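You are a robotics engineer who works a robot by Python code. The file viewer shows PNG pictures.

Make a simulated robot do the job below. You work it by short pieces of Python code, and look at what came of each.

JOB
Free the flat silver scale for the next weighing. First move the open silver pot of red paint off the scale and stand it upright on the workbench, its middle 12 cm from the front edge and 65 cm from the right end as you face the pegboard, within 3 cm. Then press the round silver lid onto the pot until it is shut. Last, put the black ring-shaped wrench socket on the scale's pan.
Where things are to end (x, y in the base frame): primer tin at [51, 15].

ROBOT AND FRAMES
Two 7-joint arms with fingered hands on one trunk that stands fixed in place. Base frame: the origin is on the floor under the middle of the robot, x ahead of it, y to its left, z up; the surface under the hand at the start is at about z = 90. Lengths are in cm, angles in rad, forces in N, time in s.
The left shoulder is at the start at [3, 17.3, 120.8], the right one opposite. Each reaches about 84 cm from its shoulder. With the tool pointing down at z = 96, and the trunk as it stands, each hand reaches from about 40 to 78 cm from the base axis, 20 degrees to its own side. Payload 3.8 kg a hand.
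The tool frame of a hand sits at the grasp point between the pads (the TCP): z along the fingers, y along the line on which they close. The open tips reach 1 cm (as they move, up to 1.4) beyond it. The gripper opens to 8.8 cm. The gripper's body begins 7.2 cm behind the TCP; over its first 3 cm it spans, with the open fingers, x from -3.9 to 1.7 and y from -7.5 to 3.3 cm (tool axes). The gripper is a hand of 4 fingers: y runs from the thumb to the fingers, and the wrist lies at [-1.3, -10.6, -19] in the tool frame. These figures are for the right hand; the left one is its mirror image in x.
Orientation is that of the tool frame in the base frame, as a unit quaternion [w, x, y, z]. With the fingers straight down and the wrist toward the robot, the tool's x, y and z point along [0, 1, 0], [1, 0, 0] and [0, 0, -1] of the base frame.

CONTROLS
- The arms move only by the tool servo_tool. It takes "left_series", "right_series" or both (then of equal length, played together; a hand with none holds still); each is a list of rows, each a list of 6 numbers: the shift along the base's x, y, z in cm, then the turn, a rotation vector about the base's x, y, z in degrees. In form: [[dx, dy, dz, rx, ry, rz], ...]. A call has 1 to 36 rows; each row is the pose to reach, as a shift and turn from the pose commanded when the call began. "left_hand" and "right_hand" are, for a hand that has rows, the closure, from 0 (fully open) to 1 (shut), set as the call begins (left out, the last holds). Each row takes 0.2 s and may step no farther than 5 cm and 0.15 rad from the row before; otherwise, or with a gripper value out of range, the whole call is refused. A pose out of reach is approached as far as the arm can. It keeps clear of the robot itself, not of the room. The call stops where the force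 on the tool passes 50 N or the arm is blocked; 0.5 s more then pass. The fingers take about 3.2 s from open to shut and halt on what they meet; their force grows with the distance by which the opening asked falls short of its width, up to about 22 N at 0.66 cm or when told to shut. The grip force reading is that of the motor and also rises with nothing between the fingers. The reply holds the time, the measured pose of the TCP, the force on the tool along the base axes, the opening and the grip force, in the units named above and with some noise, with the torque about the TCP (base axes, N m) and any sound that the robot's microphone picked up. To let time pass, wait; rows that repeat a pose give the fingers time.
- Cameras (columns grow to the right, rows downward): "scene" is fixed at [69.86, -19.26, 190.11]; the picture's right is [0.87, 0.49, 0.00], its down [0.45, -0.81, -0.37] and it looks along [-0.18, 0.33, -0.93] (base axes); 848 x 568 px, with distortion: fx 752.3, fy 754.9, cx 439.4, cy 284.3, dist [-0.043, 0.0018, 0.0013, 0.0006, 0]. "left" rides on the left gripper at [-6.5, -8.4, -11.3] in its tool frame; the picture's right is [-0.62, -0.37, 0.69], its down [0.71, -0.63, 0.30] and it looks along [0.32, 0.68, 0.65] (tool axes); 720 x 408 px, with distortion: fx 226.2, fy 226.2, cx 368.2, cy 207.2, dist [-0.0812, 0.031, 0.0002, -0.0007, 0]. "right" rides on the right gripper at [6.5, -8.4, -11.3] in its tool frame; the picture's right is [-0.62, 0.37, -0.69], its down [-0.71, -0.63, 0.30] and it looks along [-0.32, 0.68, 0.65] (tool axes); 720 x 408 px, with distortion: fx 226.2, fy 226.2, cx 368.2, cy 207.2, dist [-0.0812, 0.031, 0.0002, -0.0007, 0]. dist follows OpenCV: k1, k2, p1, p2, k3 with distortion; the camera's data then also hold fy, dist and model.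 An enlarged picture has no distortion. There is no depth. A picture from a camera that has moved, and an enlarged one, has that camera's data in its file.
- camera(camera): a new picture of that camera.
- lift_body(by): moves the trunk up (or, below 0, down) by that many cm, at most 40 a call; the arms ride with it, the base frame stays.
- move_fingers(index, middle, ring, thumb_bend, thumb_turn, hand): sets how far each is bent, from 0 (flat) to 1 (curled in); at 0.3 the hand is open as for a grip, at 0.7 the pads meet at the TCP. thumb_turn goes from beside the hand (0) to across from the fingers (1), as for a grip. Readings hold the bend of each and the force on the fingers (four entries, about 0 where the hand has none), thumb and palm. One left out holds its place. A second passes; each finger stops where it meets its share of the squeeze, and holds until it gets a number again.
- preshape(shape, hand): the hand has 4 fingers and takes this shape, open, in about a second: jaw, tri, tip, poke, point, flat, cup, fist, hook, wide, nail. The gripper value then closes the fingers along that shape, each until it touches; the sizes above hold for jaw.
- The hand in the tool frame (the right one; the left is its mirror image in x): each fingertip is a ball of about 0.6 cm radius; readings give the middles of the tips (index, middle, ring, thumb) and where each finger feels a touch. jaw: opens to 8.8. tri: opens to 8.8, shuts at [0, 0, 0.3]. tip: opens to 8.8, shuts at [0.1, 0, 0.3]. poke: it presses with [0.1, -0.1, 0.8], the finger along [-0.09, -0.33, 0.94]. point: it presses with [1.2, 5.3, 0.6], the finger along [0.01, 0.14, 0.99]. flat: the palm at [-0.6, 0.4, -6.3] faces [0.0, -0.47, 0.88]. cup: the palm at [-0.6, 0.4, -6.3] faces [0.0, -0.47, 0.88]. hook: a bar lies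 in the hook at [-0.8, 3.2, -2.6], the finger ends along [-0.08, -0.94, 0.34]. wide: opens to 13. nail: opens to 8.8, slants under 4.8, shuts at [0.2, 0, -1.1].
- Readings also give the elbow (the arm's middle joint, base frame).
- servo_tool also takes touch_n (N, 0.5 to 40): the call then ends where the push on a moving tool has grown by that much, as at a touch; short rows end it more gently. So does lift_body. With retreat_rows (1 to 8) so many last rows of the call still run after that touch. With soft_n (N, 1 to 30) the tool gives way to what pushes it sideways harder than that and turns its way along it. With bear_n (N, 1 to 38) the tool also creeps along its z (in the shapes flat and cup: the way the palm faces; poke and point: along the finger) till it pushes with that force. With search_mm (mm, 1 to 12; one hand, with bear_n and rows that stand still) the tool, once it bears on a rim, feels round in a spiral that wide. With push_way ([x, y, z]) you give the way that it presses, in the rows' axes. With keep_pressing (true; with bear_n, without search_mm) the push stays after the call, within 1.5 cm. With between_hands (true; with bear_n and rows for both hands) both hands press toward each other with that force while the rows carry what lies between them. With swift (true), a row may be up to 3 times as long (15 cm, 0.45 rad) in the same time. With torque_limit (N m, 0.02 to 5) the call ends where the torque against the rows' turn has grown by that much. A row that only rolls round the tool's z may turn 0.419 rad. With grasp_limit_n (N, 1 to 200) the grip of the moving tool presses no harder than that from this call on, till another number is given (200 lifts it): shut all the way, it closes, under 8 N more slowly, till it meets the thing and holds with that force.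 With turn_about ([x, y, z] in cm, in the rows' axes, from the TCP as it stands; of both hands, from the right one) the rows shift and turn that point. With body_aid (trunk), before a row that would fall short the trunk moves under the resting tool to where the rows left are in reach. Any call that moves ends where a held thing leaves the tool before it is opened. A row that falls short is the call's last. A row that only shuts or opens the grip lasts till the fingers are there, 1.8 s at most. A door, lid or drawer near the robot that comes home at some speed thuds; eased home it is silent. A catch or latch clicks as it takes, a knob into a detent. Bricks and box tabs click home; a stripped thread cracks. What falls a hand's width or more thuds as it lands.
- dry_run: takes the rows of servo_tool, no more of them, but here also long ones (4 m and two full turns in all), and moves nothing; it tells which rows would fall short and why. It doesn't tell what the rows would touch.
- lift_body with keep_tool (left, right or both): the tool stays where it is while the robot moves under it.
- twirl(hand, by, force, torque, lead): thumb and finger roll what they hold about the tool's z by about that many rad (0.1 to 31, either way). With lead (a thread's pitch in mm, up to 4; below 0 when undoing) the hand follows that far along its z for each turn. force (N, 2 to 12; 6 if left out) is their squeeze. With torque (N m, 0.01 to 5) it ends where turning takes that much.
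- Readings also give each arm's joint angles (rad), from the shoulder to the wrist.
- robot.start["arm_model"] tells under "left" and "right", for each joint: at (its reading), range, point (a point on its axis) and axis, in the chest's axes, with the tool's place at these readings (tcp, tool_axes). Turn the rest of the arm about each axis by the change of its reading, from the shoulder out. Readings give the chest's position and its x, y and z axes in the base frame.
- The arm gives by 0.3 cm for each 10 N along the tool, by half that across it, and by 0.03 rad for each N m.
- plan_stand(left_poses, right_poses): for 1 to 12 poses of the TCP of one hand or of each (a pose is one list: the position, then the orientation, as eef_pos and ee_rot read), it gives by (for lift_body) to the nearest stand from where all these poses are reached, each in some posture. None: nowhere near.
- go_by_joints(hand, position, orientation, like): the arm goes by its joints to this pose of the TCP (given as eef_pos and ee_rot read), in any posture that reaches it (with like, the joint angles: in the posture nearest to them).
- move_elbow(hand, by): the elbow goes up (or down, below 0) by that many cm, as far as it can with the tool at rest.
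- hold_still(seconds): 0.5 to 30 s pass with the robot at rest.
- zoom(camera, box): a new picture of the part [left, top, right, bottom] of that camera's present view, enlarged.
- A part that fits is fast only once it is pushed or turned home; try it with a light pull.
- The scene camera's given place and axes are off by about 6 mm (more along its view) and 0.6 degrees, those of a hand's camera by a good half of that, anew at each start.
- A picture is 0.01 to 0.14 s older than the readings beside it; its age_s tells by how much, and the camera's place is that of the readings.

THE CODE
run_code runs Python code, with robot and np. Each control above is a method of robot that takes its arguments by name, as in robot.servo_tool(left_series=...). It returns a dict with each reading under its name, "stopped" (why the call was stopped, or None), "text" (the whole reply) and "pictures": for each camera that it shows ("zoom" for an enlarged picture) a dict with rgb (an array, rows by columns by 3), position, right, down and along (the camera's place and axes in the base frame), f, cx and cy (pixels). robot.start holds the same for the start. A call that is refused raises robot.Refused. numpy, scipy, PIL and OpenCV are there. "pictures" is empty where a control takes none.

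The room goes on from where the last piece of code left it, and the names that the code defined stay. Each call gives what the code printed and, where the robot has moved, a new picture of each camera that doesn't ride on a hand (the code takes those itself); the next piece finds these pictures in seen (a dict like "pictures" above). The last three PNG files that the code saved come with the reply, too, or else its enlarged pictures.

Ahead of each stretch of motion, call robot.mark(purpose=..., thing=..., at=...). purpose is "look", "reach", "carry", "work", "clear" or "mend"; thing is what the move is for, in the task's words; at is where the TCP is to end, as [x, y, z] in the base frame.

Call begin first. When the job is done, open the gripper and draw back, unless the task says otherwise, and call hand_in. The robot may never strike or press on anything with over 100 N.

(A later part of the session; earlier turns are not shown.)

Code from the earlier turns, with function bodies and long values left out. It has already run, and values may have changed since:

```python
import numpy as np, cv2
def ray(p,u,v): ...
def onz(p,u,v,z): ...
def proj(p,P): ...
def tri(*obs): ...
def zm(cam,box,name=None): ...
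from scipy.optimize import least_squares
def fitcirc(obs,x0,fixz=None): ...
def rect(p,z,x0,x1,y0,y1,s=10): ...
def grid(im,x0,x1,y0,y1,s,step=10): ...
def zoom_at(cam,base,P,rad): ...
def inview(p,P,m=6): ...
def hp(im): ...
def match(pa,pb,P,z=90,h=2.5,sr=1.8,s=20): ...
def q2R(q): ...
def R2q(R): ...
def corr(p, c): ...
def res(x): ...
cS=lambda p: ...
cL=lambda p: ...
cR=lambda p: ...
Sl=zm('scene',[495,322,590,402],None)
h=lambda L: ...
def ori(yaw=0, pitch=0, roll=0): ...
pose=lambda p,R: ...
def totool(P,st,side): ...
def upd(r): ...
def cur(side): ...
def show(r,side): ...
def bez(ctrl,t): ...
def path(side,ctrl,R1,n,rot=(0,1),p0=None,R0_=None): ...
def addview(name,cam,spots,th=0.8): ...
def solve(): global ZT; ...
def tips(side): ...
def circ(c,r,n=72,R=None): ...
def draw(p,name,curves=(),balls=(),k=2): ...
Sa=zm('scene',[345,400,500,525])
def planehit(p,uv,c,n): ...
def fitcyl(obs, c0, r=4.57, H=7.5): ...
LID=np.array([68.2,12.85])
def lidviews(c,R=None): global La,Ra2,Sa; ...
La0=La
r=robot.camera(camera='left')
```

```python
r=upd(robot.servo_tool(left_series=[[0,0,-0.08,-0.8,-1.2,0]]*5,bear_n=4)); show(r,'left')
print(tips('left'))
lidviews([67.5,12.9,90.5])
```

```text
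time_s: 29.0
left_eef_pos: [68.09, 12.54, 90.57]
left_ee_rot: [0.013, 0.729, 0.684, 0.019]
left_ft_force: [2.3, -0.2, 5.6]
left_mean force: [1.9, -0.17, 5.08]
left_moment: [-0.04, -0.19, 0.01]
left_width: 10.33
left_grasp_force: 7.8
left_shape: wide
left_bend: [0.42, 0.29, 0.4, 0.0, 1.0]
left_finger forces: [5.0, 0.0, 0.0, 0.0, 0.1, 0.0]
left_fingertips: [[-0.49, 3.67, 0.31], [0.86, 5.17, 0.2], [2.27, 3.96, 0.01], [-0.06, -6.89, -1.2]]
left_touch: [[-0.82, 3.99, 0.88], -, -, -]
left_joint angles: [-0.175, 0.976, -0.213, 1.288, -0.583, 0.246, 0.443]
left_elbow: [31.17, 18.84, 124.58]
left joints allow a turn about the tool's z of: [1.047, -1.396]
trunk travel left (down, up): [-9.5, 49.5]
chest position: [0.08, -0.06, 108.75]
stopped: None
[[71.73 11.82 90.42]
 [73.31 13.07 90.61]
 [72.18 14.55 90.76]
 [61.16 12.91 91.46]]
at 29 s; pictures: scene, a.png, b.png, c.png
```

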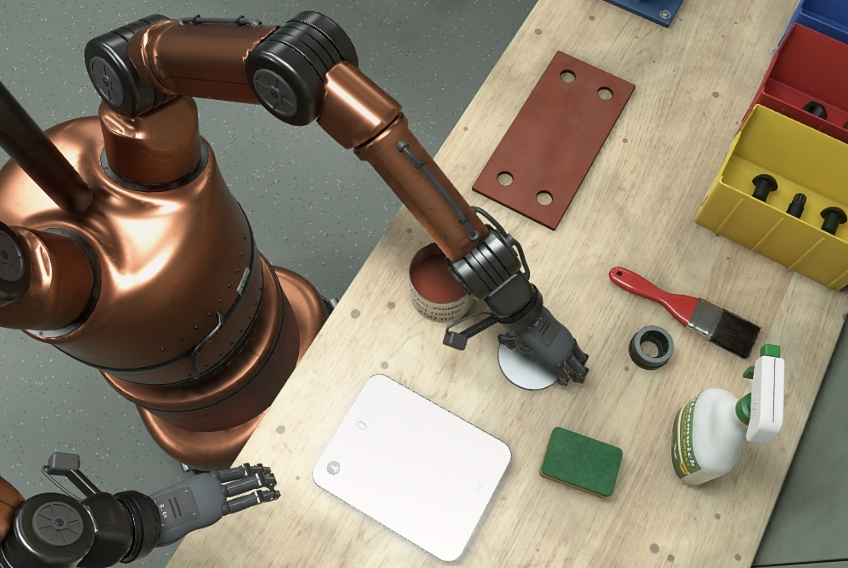

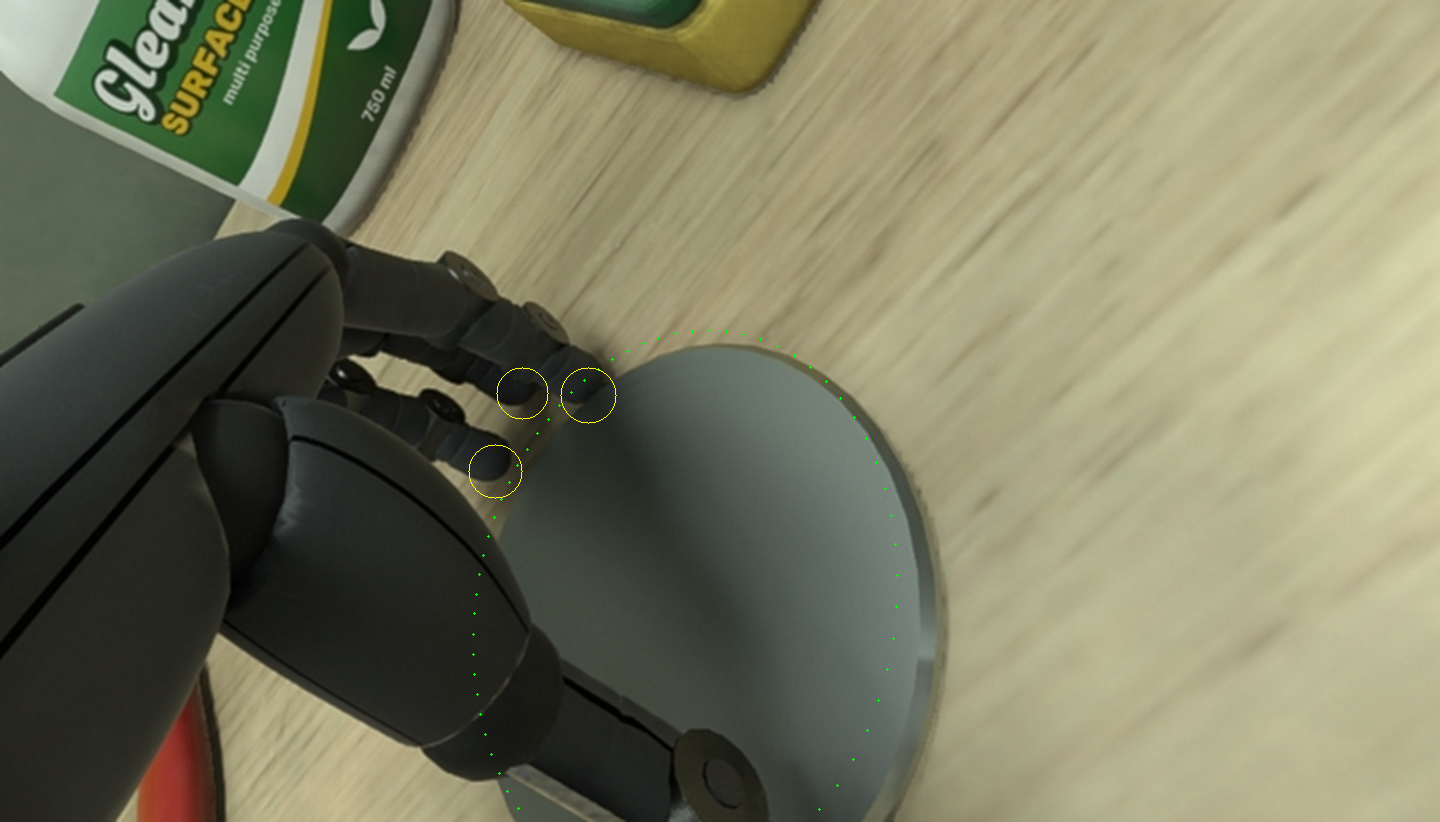

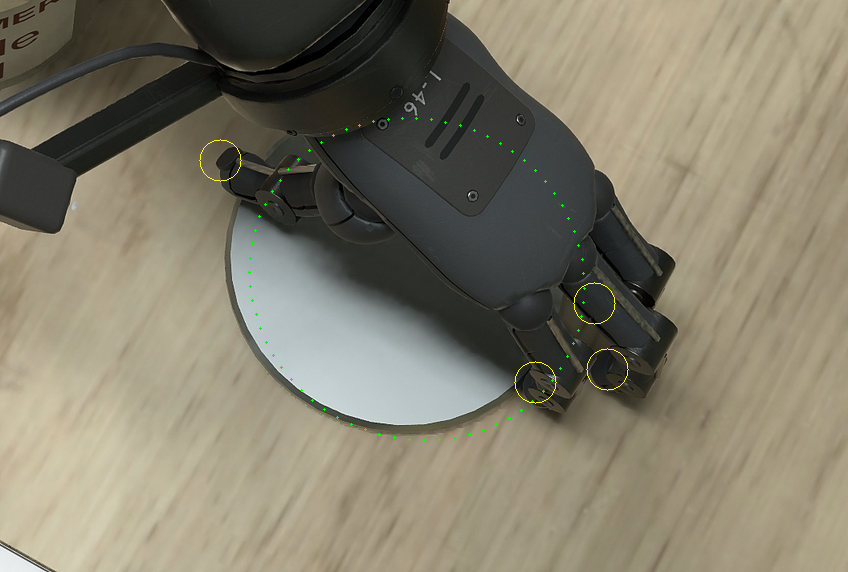

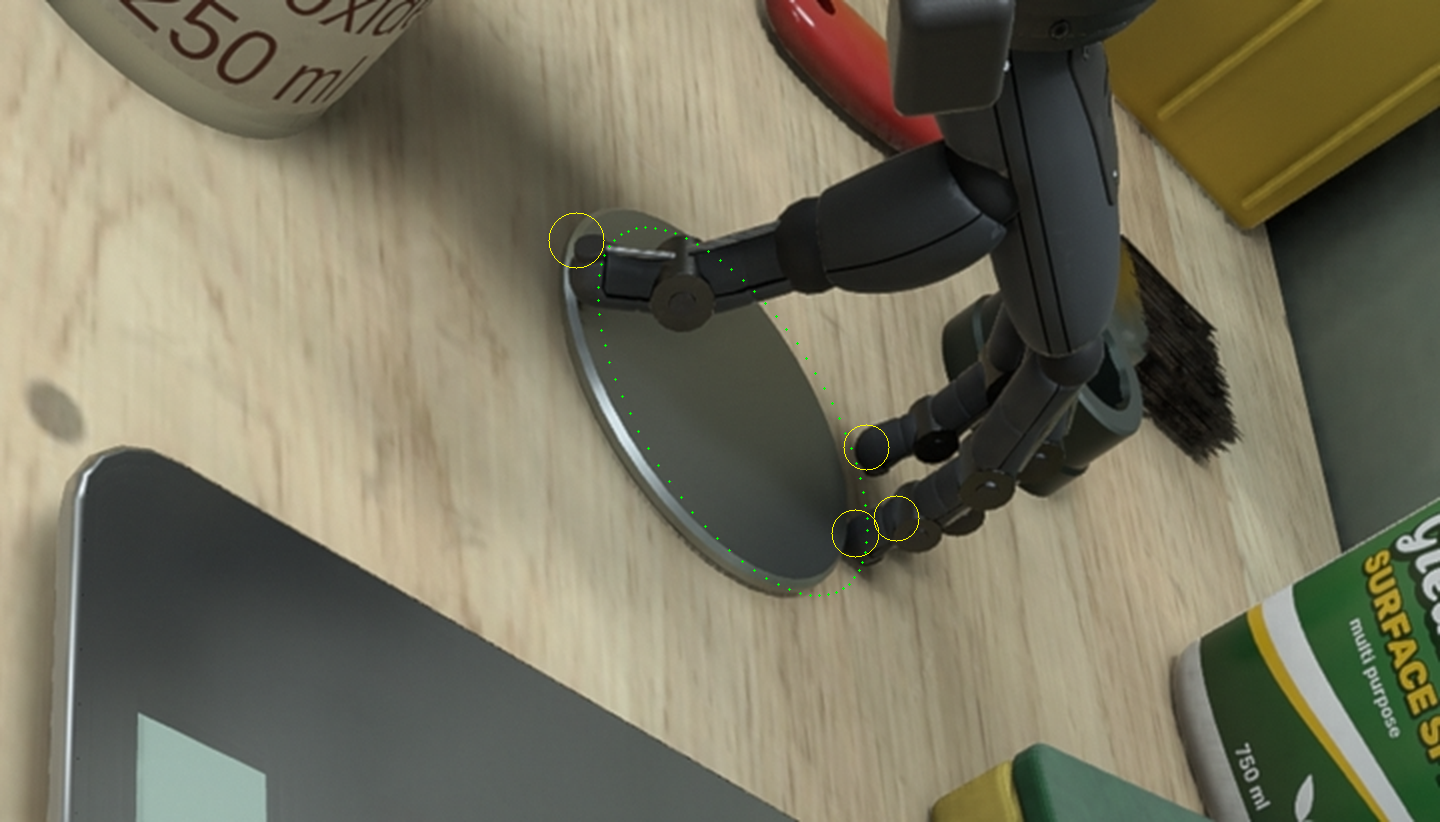

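```python
from scipy.ndimage import map_coordinates, gaussian_filter
def edgefit(p,c,r,angs,R=None,w=0.35,sign=-1):
    g=gaussian_filter(p['rgb'].astype(float)[...,2],0.8); pts=[]
    for a in np.radians(angs):
        d=np.array([np.cos(a),np.sin(a),0]); d=d if R is None else R.apply(d)
        t=np.linspace(r-w,r+w,71); uv=proj(p,np.array(c)+t[:,None]*d)
        v=map_coordinates(g,[uv[:,1],uv[:,0]],order=1); gr=sign*np.gradient(v); pts.append(uv[gr.argmax()])
    return np.array(pts)
def fitxy(p,pts,z,r,c0):
    P=np.array([onz(p,*uv,z)[:2] for uv in pts])
    s=least_squares(lambda c:np.linalg.norm(P-c,axis=1)-r,np.array(c0[:2],float),loss='soft_l1',f_scale=0.02); return s.x,np.round(np.median(abs(s.fun)),3)
pts=edgefit(cS(Sa),[66.9,12.85,90.58],4.7,np.arange(200,335,5))
print(fitxy(cS(Sa),pts,90.58,4.7,[67,13]))
pts=edgefit(cS(Sl),[68.2,12.85,90.58],4.7,np.arange(200,335,5))
print(fitxy(cS(Sl),pts,90.58,4.7,[67,13]))
ptsL=h([(722,348),(800,375),(870,447),(912,550),(918,640),(900,735),(865,800),(560,432),(510,510)])
print(fitcirc([(cL(La),ptsL)],[67,13,90.4,4.7],fixz=90.4))
ptsL0=h([(715,321),(790,346),(855,412),(890,505),(892,600),(870,690),(830,760),(560,405),(510,505),(630,345)])
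print(fitcirc([(cL(La0),ptsL0)],[67,13,90.4,4.7],fixz=90.4))
```

```text
(array([66.82, 13.01]), np.float64(0.006))
(array([68.22, 12.87]), np.float64(0.005))
(array([67.05, 13.03, 90.4 ,  4.71]), 0.033)
(array([68.45, 12.93, 90.4 ,  4.76]), 0.044)
at 29 s; pictures: none, as the robot has not moved
```

```python
LID=np.array([66.85,13.0]); Rl_=ori(-4,0,0.7)
GL=np.array([66.45,12.72,91.55])
robot.mark(purpose='mend',thing='round silver lid',at=[66.45,12.72,90.5])
p,R=cur('left'); rv=np.degrees((Rl_*R.inv()).as_rotvec()); d=GL-(p-[0,0,0.15])
rows=[[0,0,0.7,*(rv*.2)],[d[0]*.3,d[1]*.3,d[2],*(rv*.6)],[d[0]*.75,d[1]*.75,d[2],*rv],[*d,*rv]]
r=upd(robot.servo_tool(left_series=np.array(rows).tolist(),left_hand=0.15)); show(r,'left')
r=upd(robot.move_fingers(hand='left',index=0.2,middle=0.21,ring=0.23,thumb_bend=0.26,thumb_turn=0.98)); show(r,'left')
print(tips('left'))
lidviews([*LID,90.5])
```

```text
time_s: 30.7
left_eef_pos: [66.28, 12.99, 91.45]
left_ee_rot: [-0.01, 0.732, 0.681, 0.002]
left_ft_force: [0.0, 0.0, -0.1]
left_moment: [0.01, 0.04, -0.03]
left_width: 11.08
left_grasp_force: 0.0
left_shape: wide
left_bend: [0.23, 0.23, 0.21, 0.0, 1.0]
left_finger forces: [0.0, 0.0, 0.0, 0.0, 0.1, 0.0]
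left_fingertips: [[-0.47, 6.01, -0.55], [0.9, 6.1, -0.25], [2.29, 6.24, -0.64], [0.04, -6.08, -0.48]]
left_joint angles: [-0.169, 0.925, -0.183, 1.335, -0.576, 0.311, 0.412]
left_elbow: [30.58, 19.08, 125.65]
left joints allow a turn about the tool's z of: [1.222, -1.396]
trunk travel left (down, up): [-9.5, 49.5]
chest position: [0.1, -0.04, 108.75]
stopped: None
time_s: 31.9
left_eef_pos: [66.29, 12.99, 91.45]
left_ee_rot: [-0.01, 0.732, 0.681, 0.002]
left_ft_force: [0.2, 0.0, 0.1]
left_mean force: [0.21, 0.02, -0.09]
left_moment: [-0.01, 0.0, -0.01]
left_width: 9.84
left_grasp_force: 0.1
left_shape: fingers
left_bend: [0.22, 0.25, 0.23, 0.3, 0.95]
left_finger forces: [0.0, 0.1, 0.1, 0.0, 0.1, 0.1]
left_fingertips: [[-0.66, 5.98, -0.28], [0.85, 5.79, 0.04], [2.38, 5.91, -0.22], [-0.26, -5.28, 0.03]]
left_joint angles: [-0.169, 0.925, -0.183, 1.333, -0.576, 0.312, 0.412]
left_elbow: [30.58, 19.08, 125.65]
trunk travel left (down, up): [-9.5, 49.5]
chest position: [0.1, -0.05, 108.75]
stopped: None
[[72.21 11.9  91.65]
 [72.13 13.42 91.36]
 [72.36 14.93 91.64]
 [61.   13.11 91.48]]
at 32 s; pictures: scene, a.png, b.png, c.png
```

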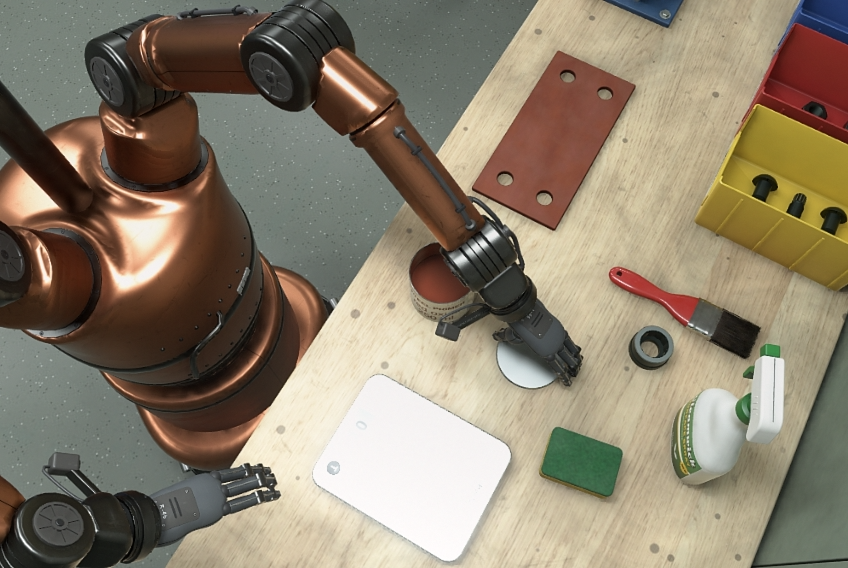

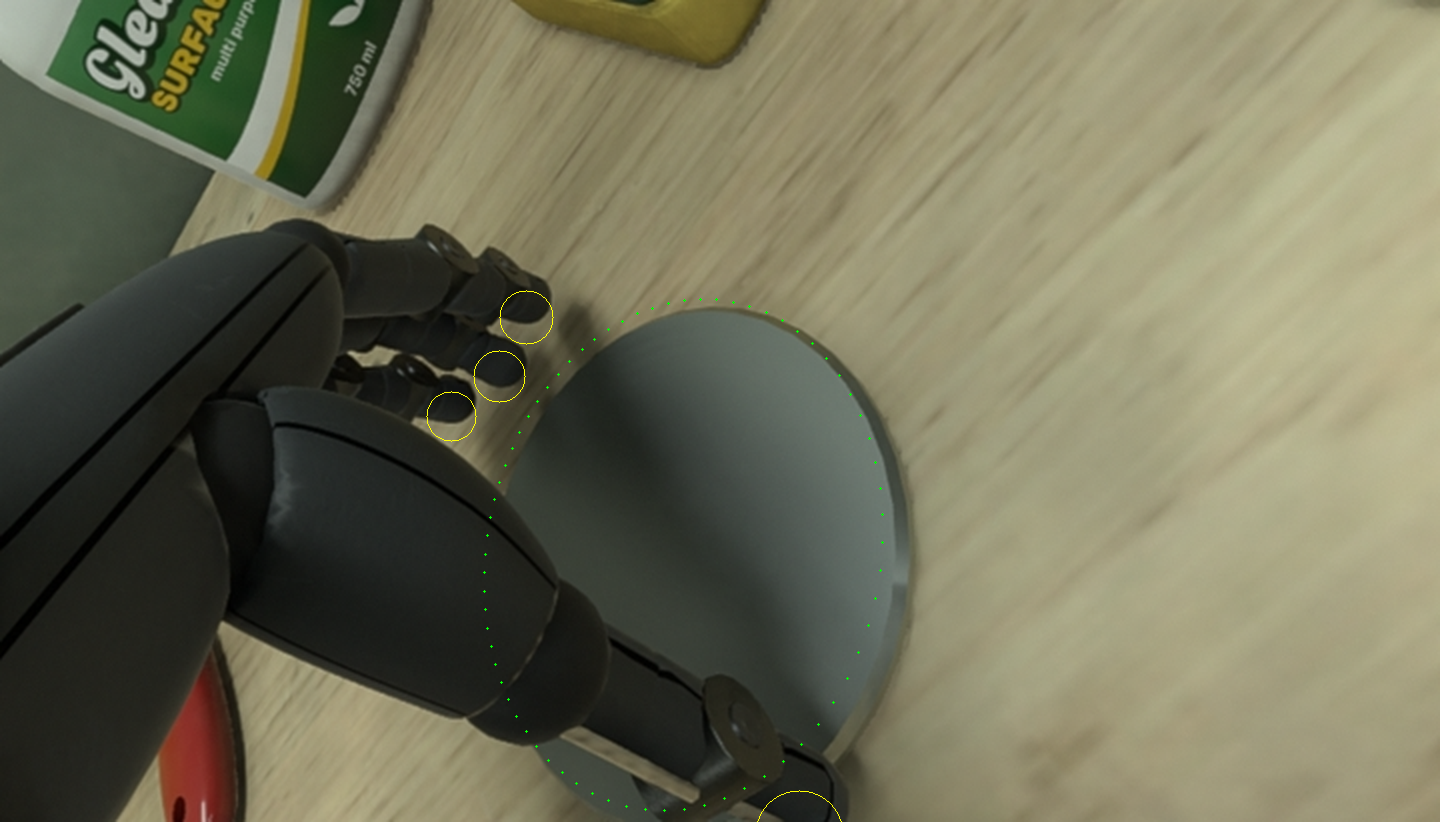

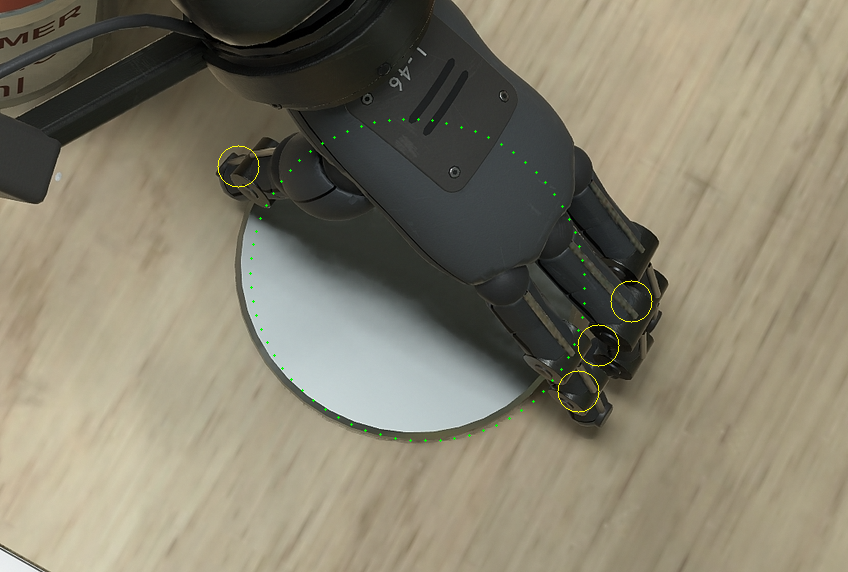

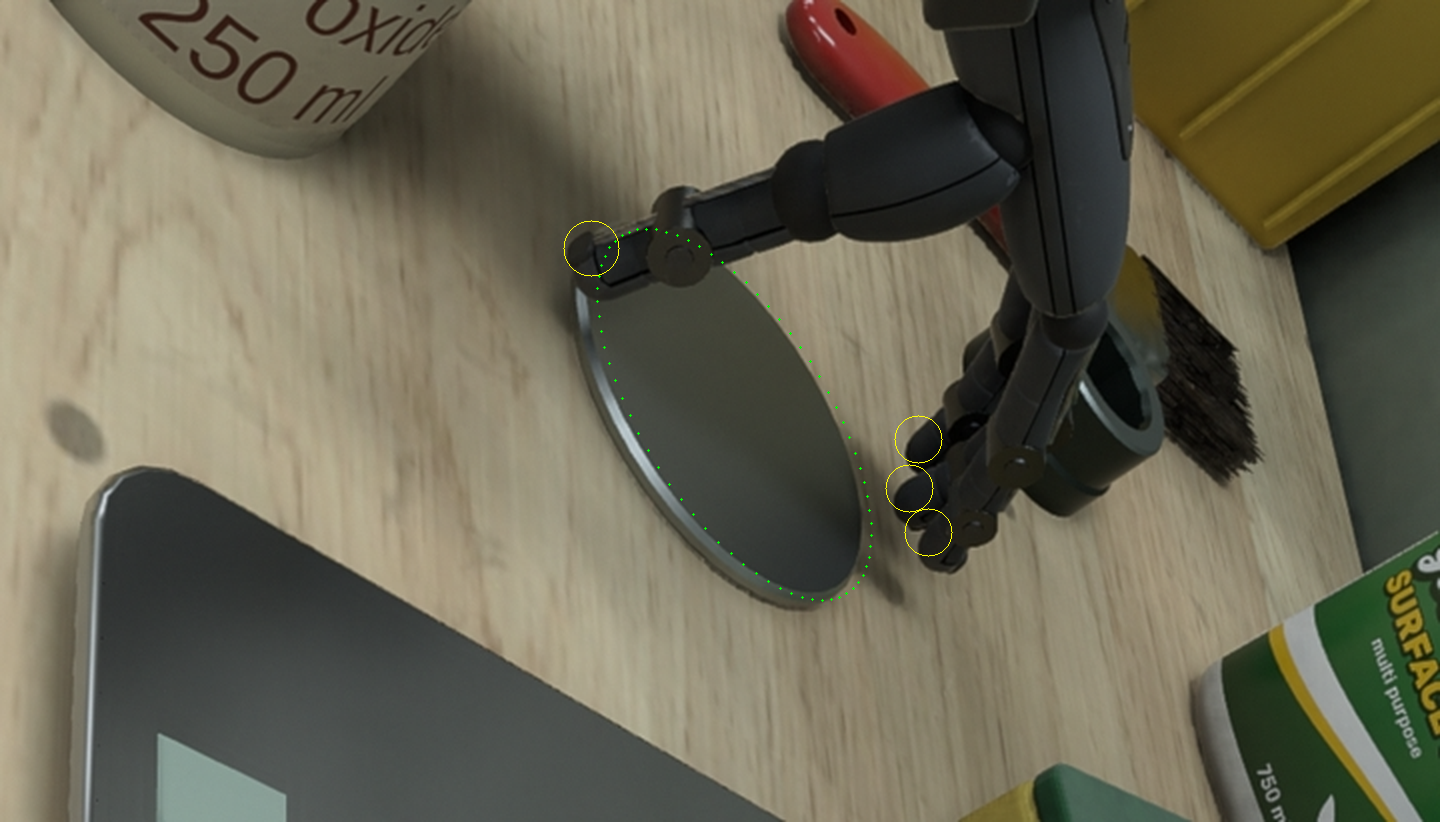

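```python
pts=edgefit(cS(Sa),[66.6,13,90.58],4.7,np.arange(200,335,5)); c,e=fitxy(cS(Sa),pts,90.58,4.7,[67,13]); print(c,e); LID=c
r=upd(robot.servo_tool(left_series=[[0,-0.12,-0.25,0,-0.6,0]]+[[0,-0.15,-0.45,0,-0.9,0]]*6,bear_n=3)); show(r,'left')
print(tips('left'))
lidviews([*LID,90.5])
```

```text
[66.49 13.07] 0.007
time_s: 33.8
left_eef_pos: [66.34, 12.7, 90.52]
left_ee_rot: [-0.004, 0.732, 0.681, 0.007]
left_ft_force: [0.0, 0.2, 2.8]
left_mean force: [-0.17, 0.32, 1.65]
left_moment: [0.0, 0.12, -0.05]
left_width: 9.95
left_grasp_force: 2.1
left_shape: fingers
left_bend: [0.21, 0.2, 0.23, 0.2, 0.95]
left_finger forces: [0.0, 0.5, 0.0, 0.0, 2.6, 0.0]
left_fingertips: [[-0.73, 6.06, -0.4], [0.91, 6.43, 0.1], [2.38, 5.91, -0.22], [-0.37, -5.48, -0.05]]
left_touch: [-, [0.88, 6.31, 0.58], -, [-0.41, -5.41, 0.47]]
left_joint angles: [-0.185, 0.942, -0.213, 1.349, -0.583, 0.267, 0.436]
left_elbow: [30.86, 18.72, 125.46]
left joints allow a turn about the tool's z of: [1.222, -1.396]
trunk travel left (down, up): [-9.5, 49.5]
chest position: [0.08, -0.04, 108.75]
stopped: None
[[72.33 11.53 90.93]
 [72.82 13.15 90.46]
 [72.41 14.64 90.8 ]
 [60.85 12.73 90.54]]
at 34 s; pictures: scene, a.png, b.png, c.png
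```

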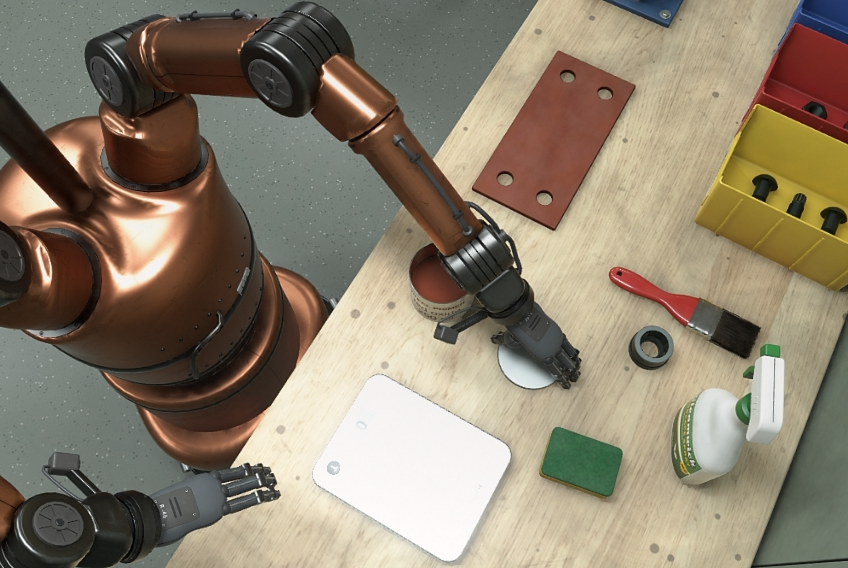

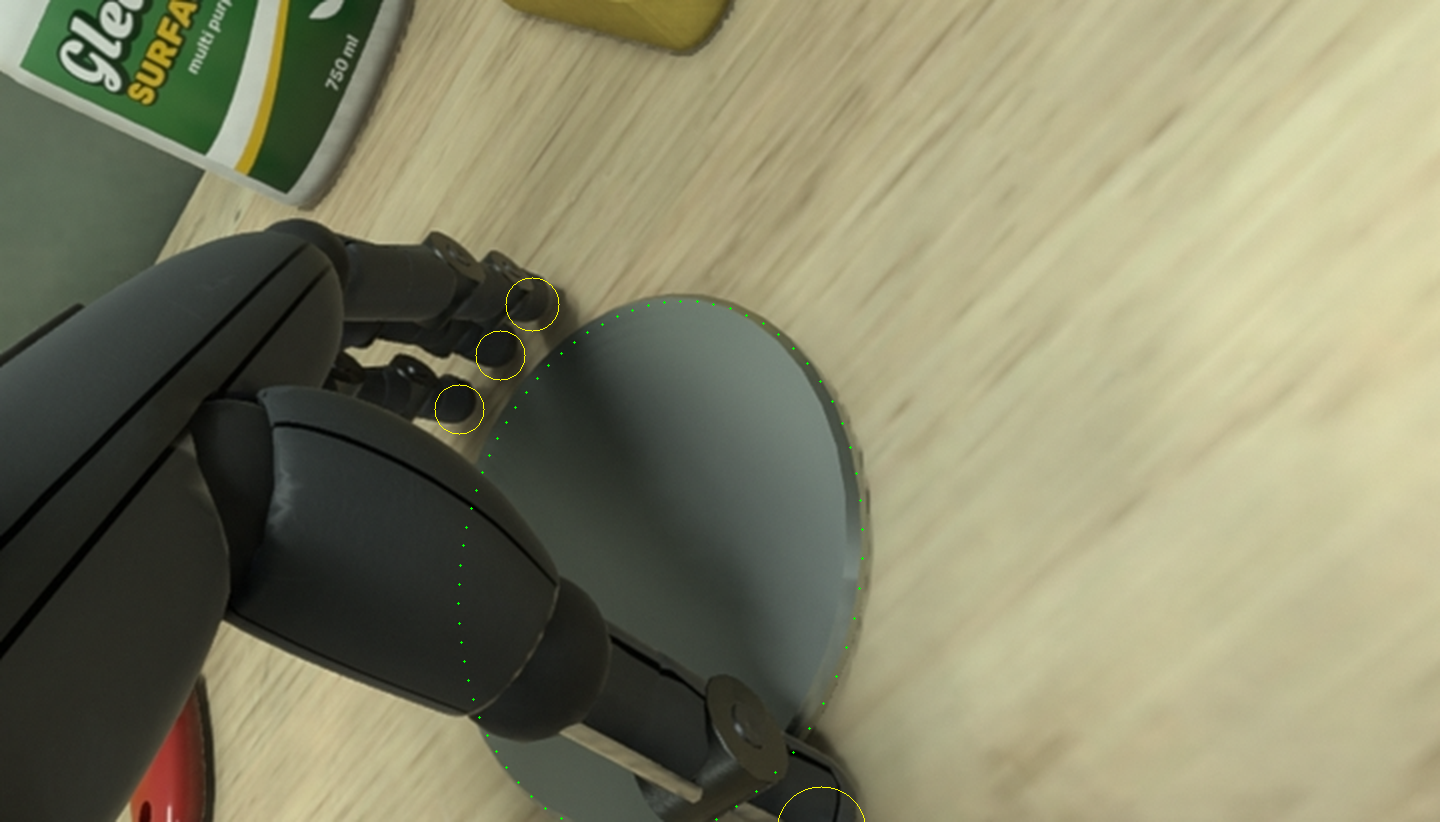

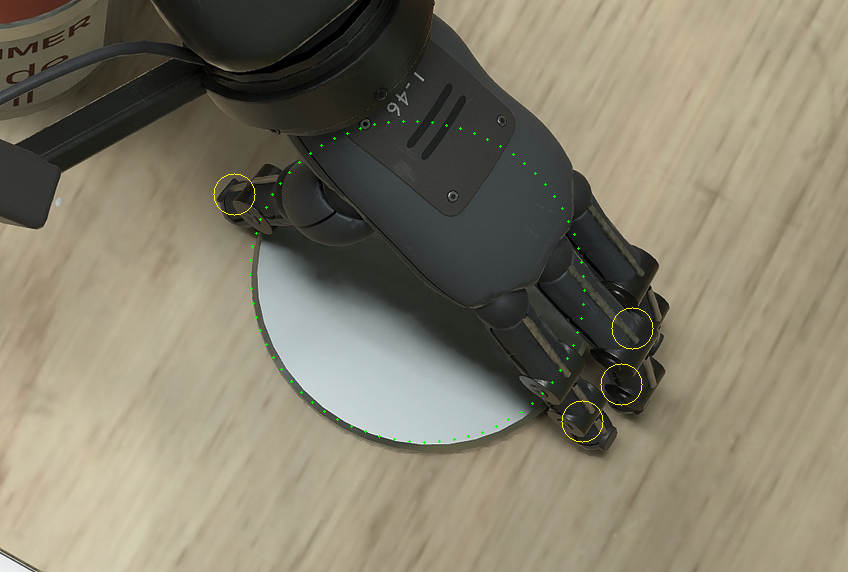

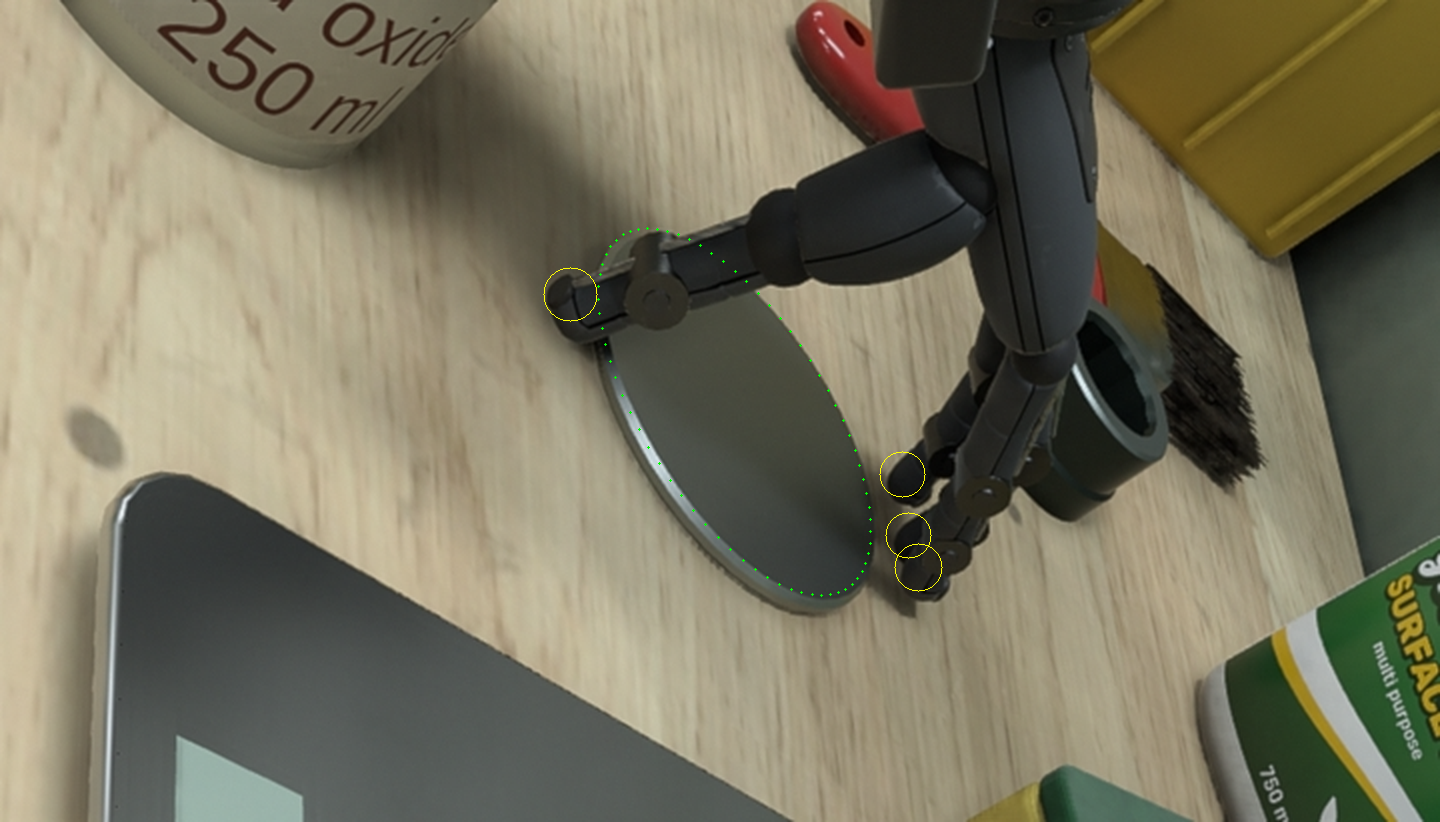

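```python
r=upd(robot.move_fingers(hand='left',index=0.34,ring=0.37)); show(r,'left')
print(tips('left'))
lidviews([*LID,90.5])
```

```text
time_s: 35.1
left_eef_pos: [66.38, 12.67, 90.56]
left_ee_rot: [-0.003, 0.732, 0.681, 0.008]
left_ft_force: [0.0, 0.4, 2.9]
left_mean force: [-0.19, 0.76, 2.91]
left_moment: [-0.01, 0.07, 0.03]
left_width: 9.04
left_grasp_force: 1.6
left_shape: fingers
left_bend: [0.29, 0.22, 0.3, 0.25, 0.94]
left_finger forces: [1.0, 0.5, 0.1, 0.0, 2.2, 0.1]
left_fingertips: [[-0.66, 5.23, 0.15], [0.75, 6.14, 0.09], [2.41, 4.95, 0.05], [-0.36, -5.41, -0.02]]
left_touch: [[-0.53, 4.97, 0.42], [0.69, 6.27, 0.64], -, [-0.27, -5.33, 0.48]]
left_joint angles: [-0.187, 0.941, -0.218, 1.351, -0.583, 0.26, 0.442]
left_elbow: [30.86, 18.72, 125.46]
trunk travel left (down, up): [-9.5, 49.5]
chest position: [0.08, -0.05, 108.75]
stopped: None
[[71.55 11.64 90.43]
 [72.56 12.98 90.52]
 [71.49 14.72 90.58]
 [60.96 12.7  90.54]]
at 35 s; pictures: scene, a.png, b.png, c.png
```

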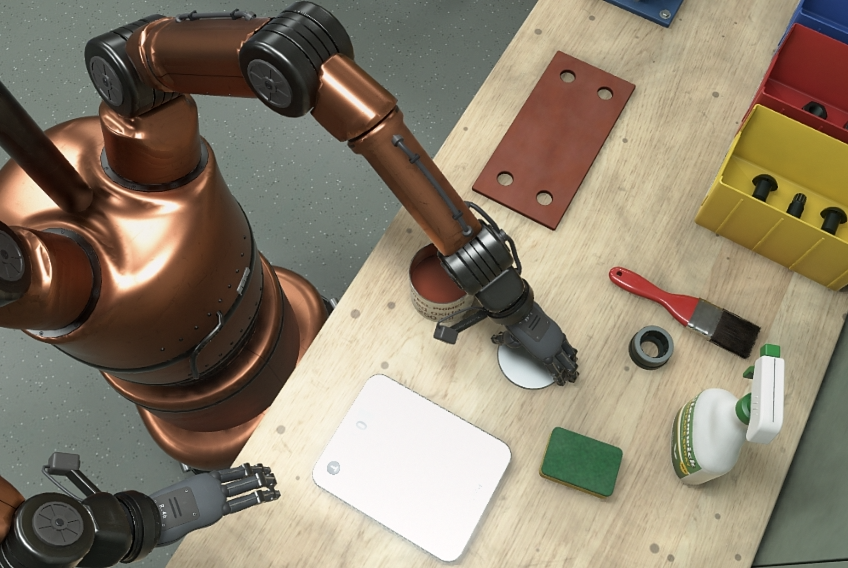

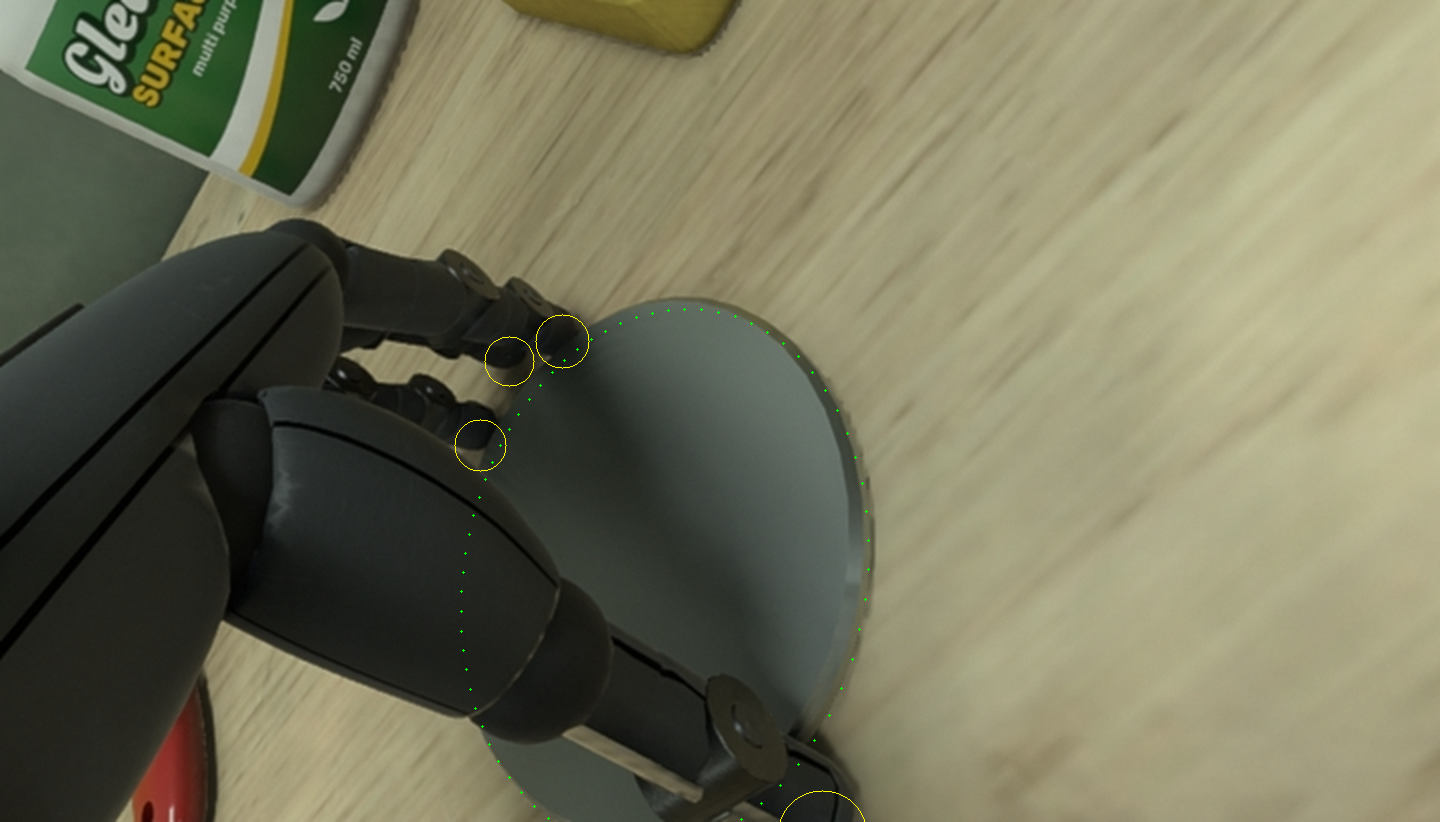

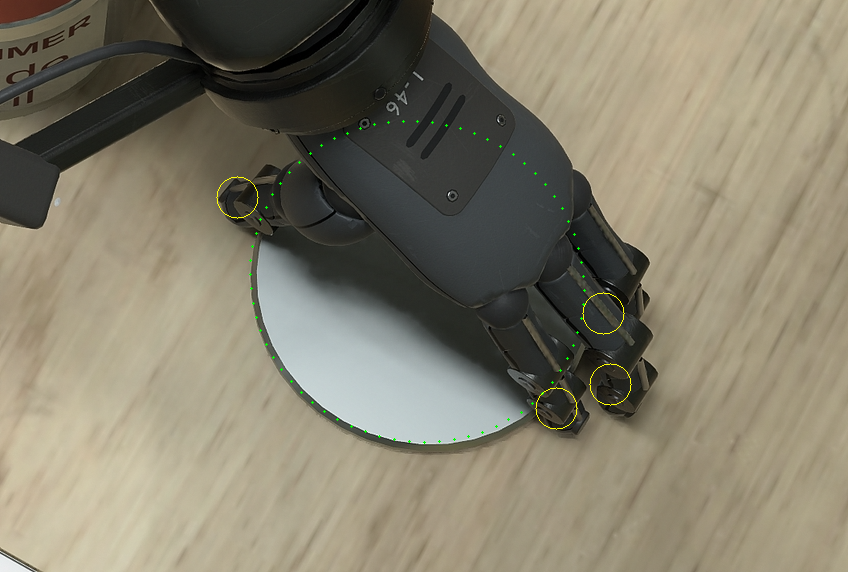

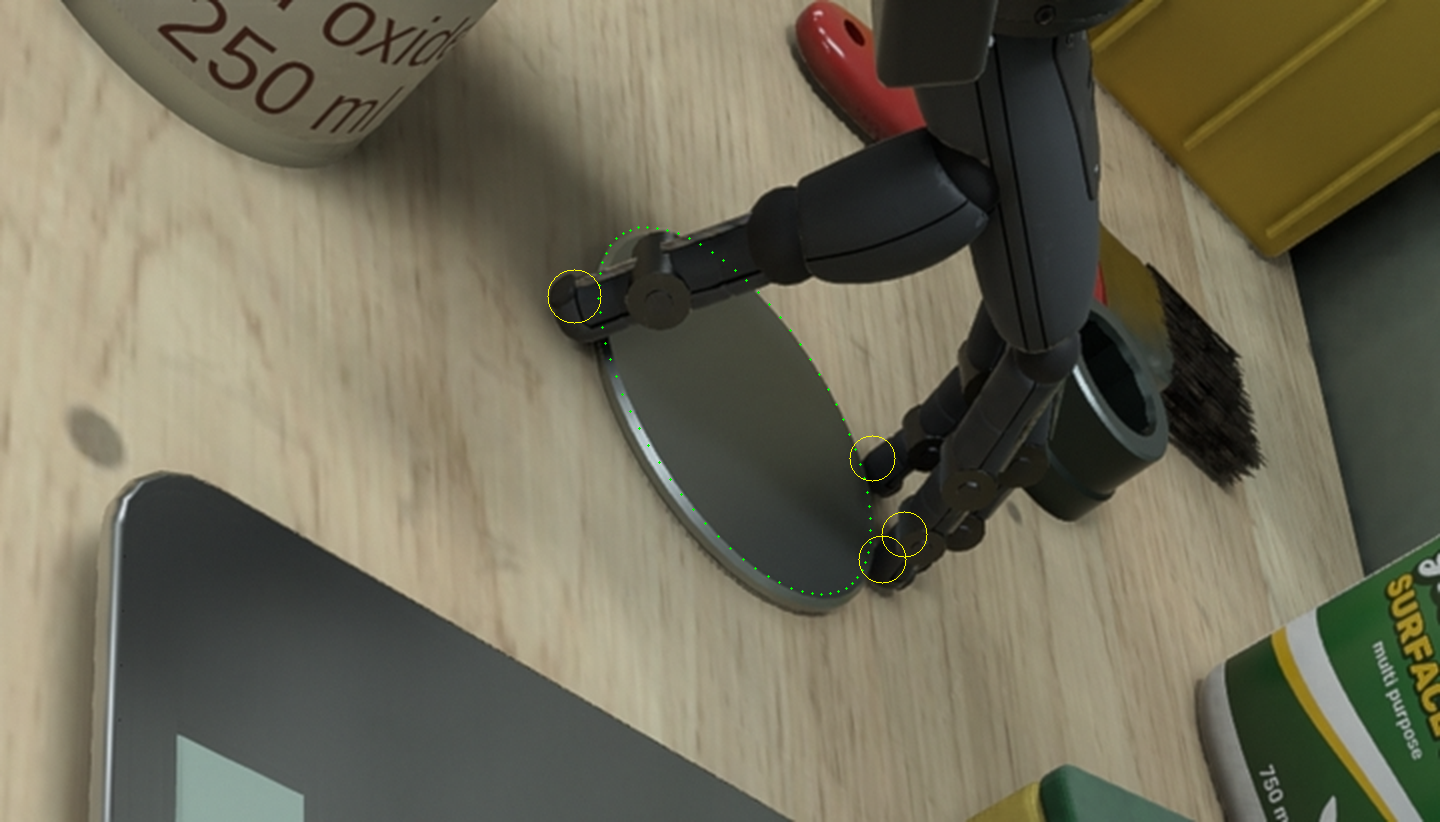

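```python
r=upd(robot.move_fingers(hand='left',index=0.42,ring=0.44)); show(r,'left')
print(tips('left'))
lidviews([*LID,90.5])
```

```text
time_s: 36.0
left_eef_pos: [66.42, 12.77, 90.53]
left_ee_rot: [0.0, 0.732, 0.682, 0.01]
left_ft_force: [0.1, 0.3, 3.1]
left_mean force: [0.56, 0.11, 3.22]
left_moment: [0.02, -0.01, -0.01]
left_width: 9.01
left_grasp_force: 3.4
left_shape: fingers
left_bend: [0.29, 0.21, 0.33, 0.21, 0.95]
left_finger forces: [1.6, 0.1, 2.0, 0.0, 2.8, 0.1]
left_fingertips: [[-0.41, 4.99, 0.26], [0.89, 6.28, 0.13], [2.4, 4.56, 0.22], [-0.33, -5.5, 0.0]]
left_touch: [[-0.51, 4.9, 0.64], -, [2.38, 4.32, 0.34], [-0.25, -5.12, 0.13]]
left_joint angles: [-0.188, 0.941, -0.22, 1.353, -0.585, 0.255, 0.443]
left_elbow: [30.45, 18.96, 125.74]
trunk travel left (down, up): [-9.5, 49.5]
chest position: [0.08, -0.05, 108.75]
stopped: None
[[71.37 12.01 90.33]
 [72.75 13.22 90.5 ]
 [71.14 14.84 90.41]
 [60.91 12.83 90.45]]
at 36 s; pictures: scene, a.png, b.png, c.png
```

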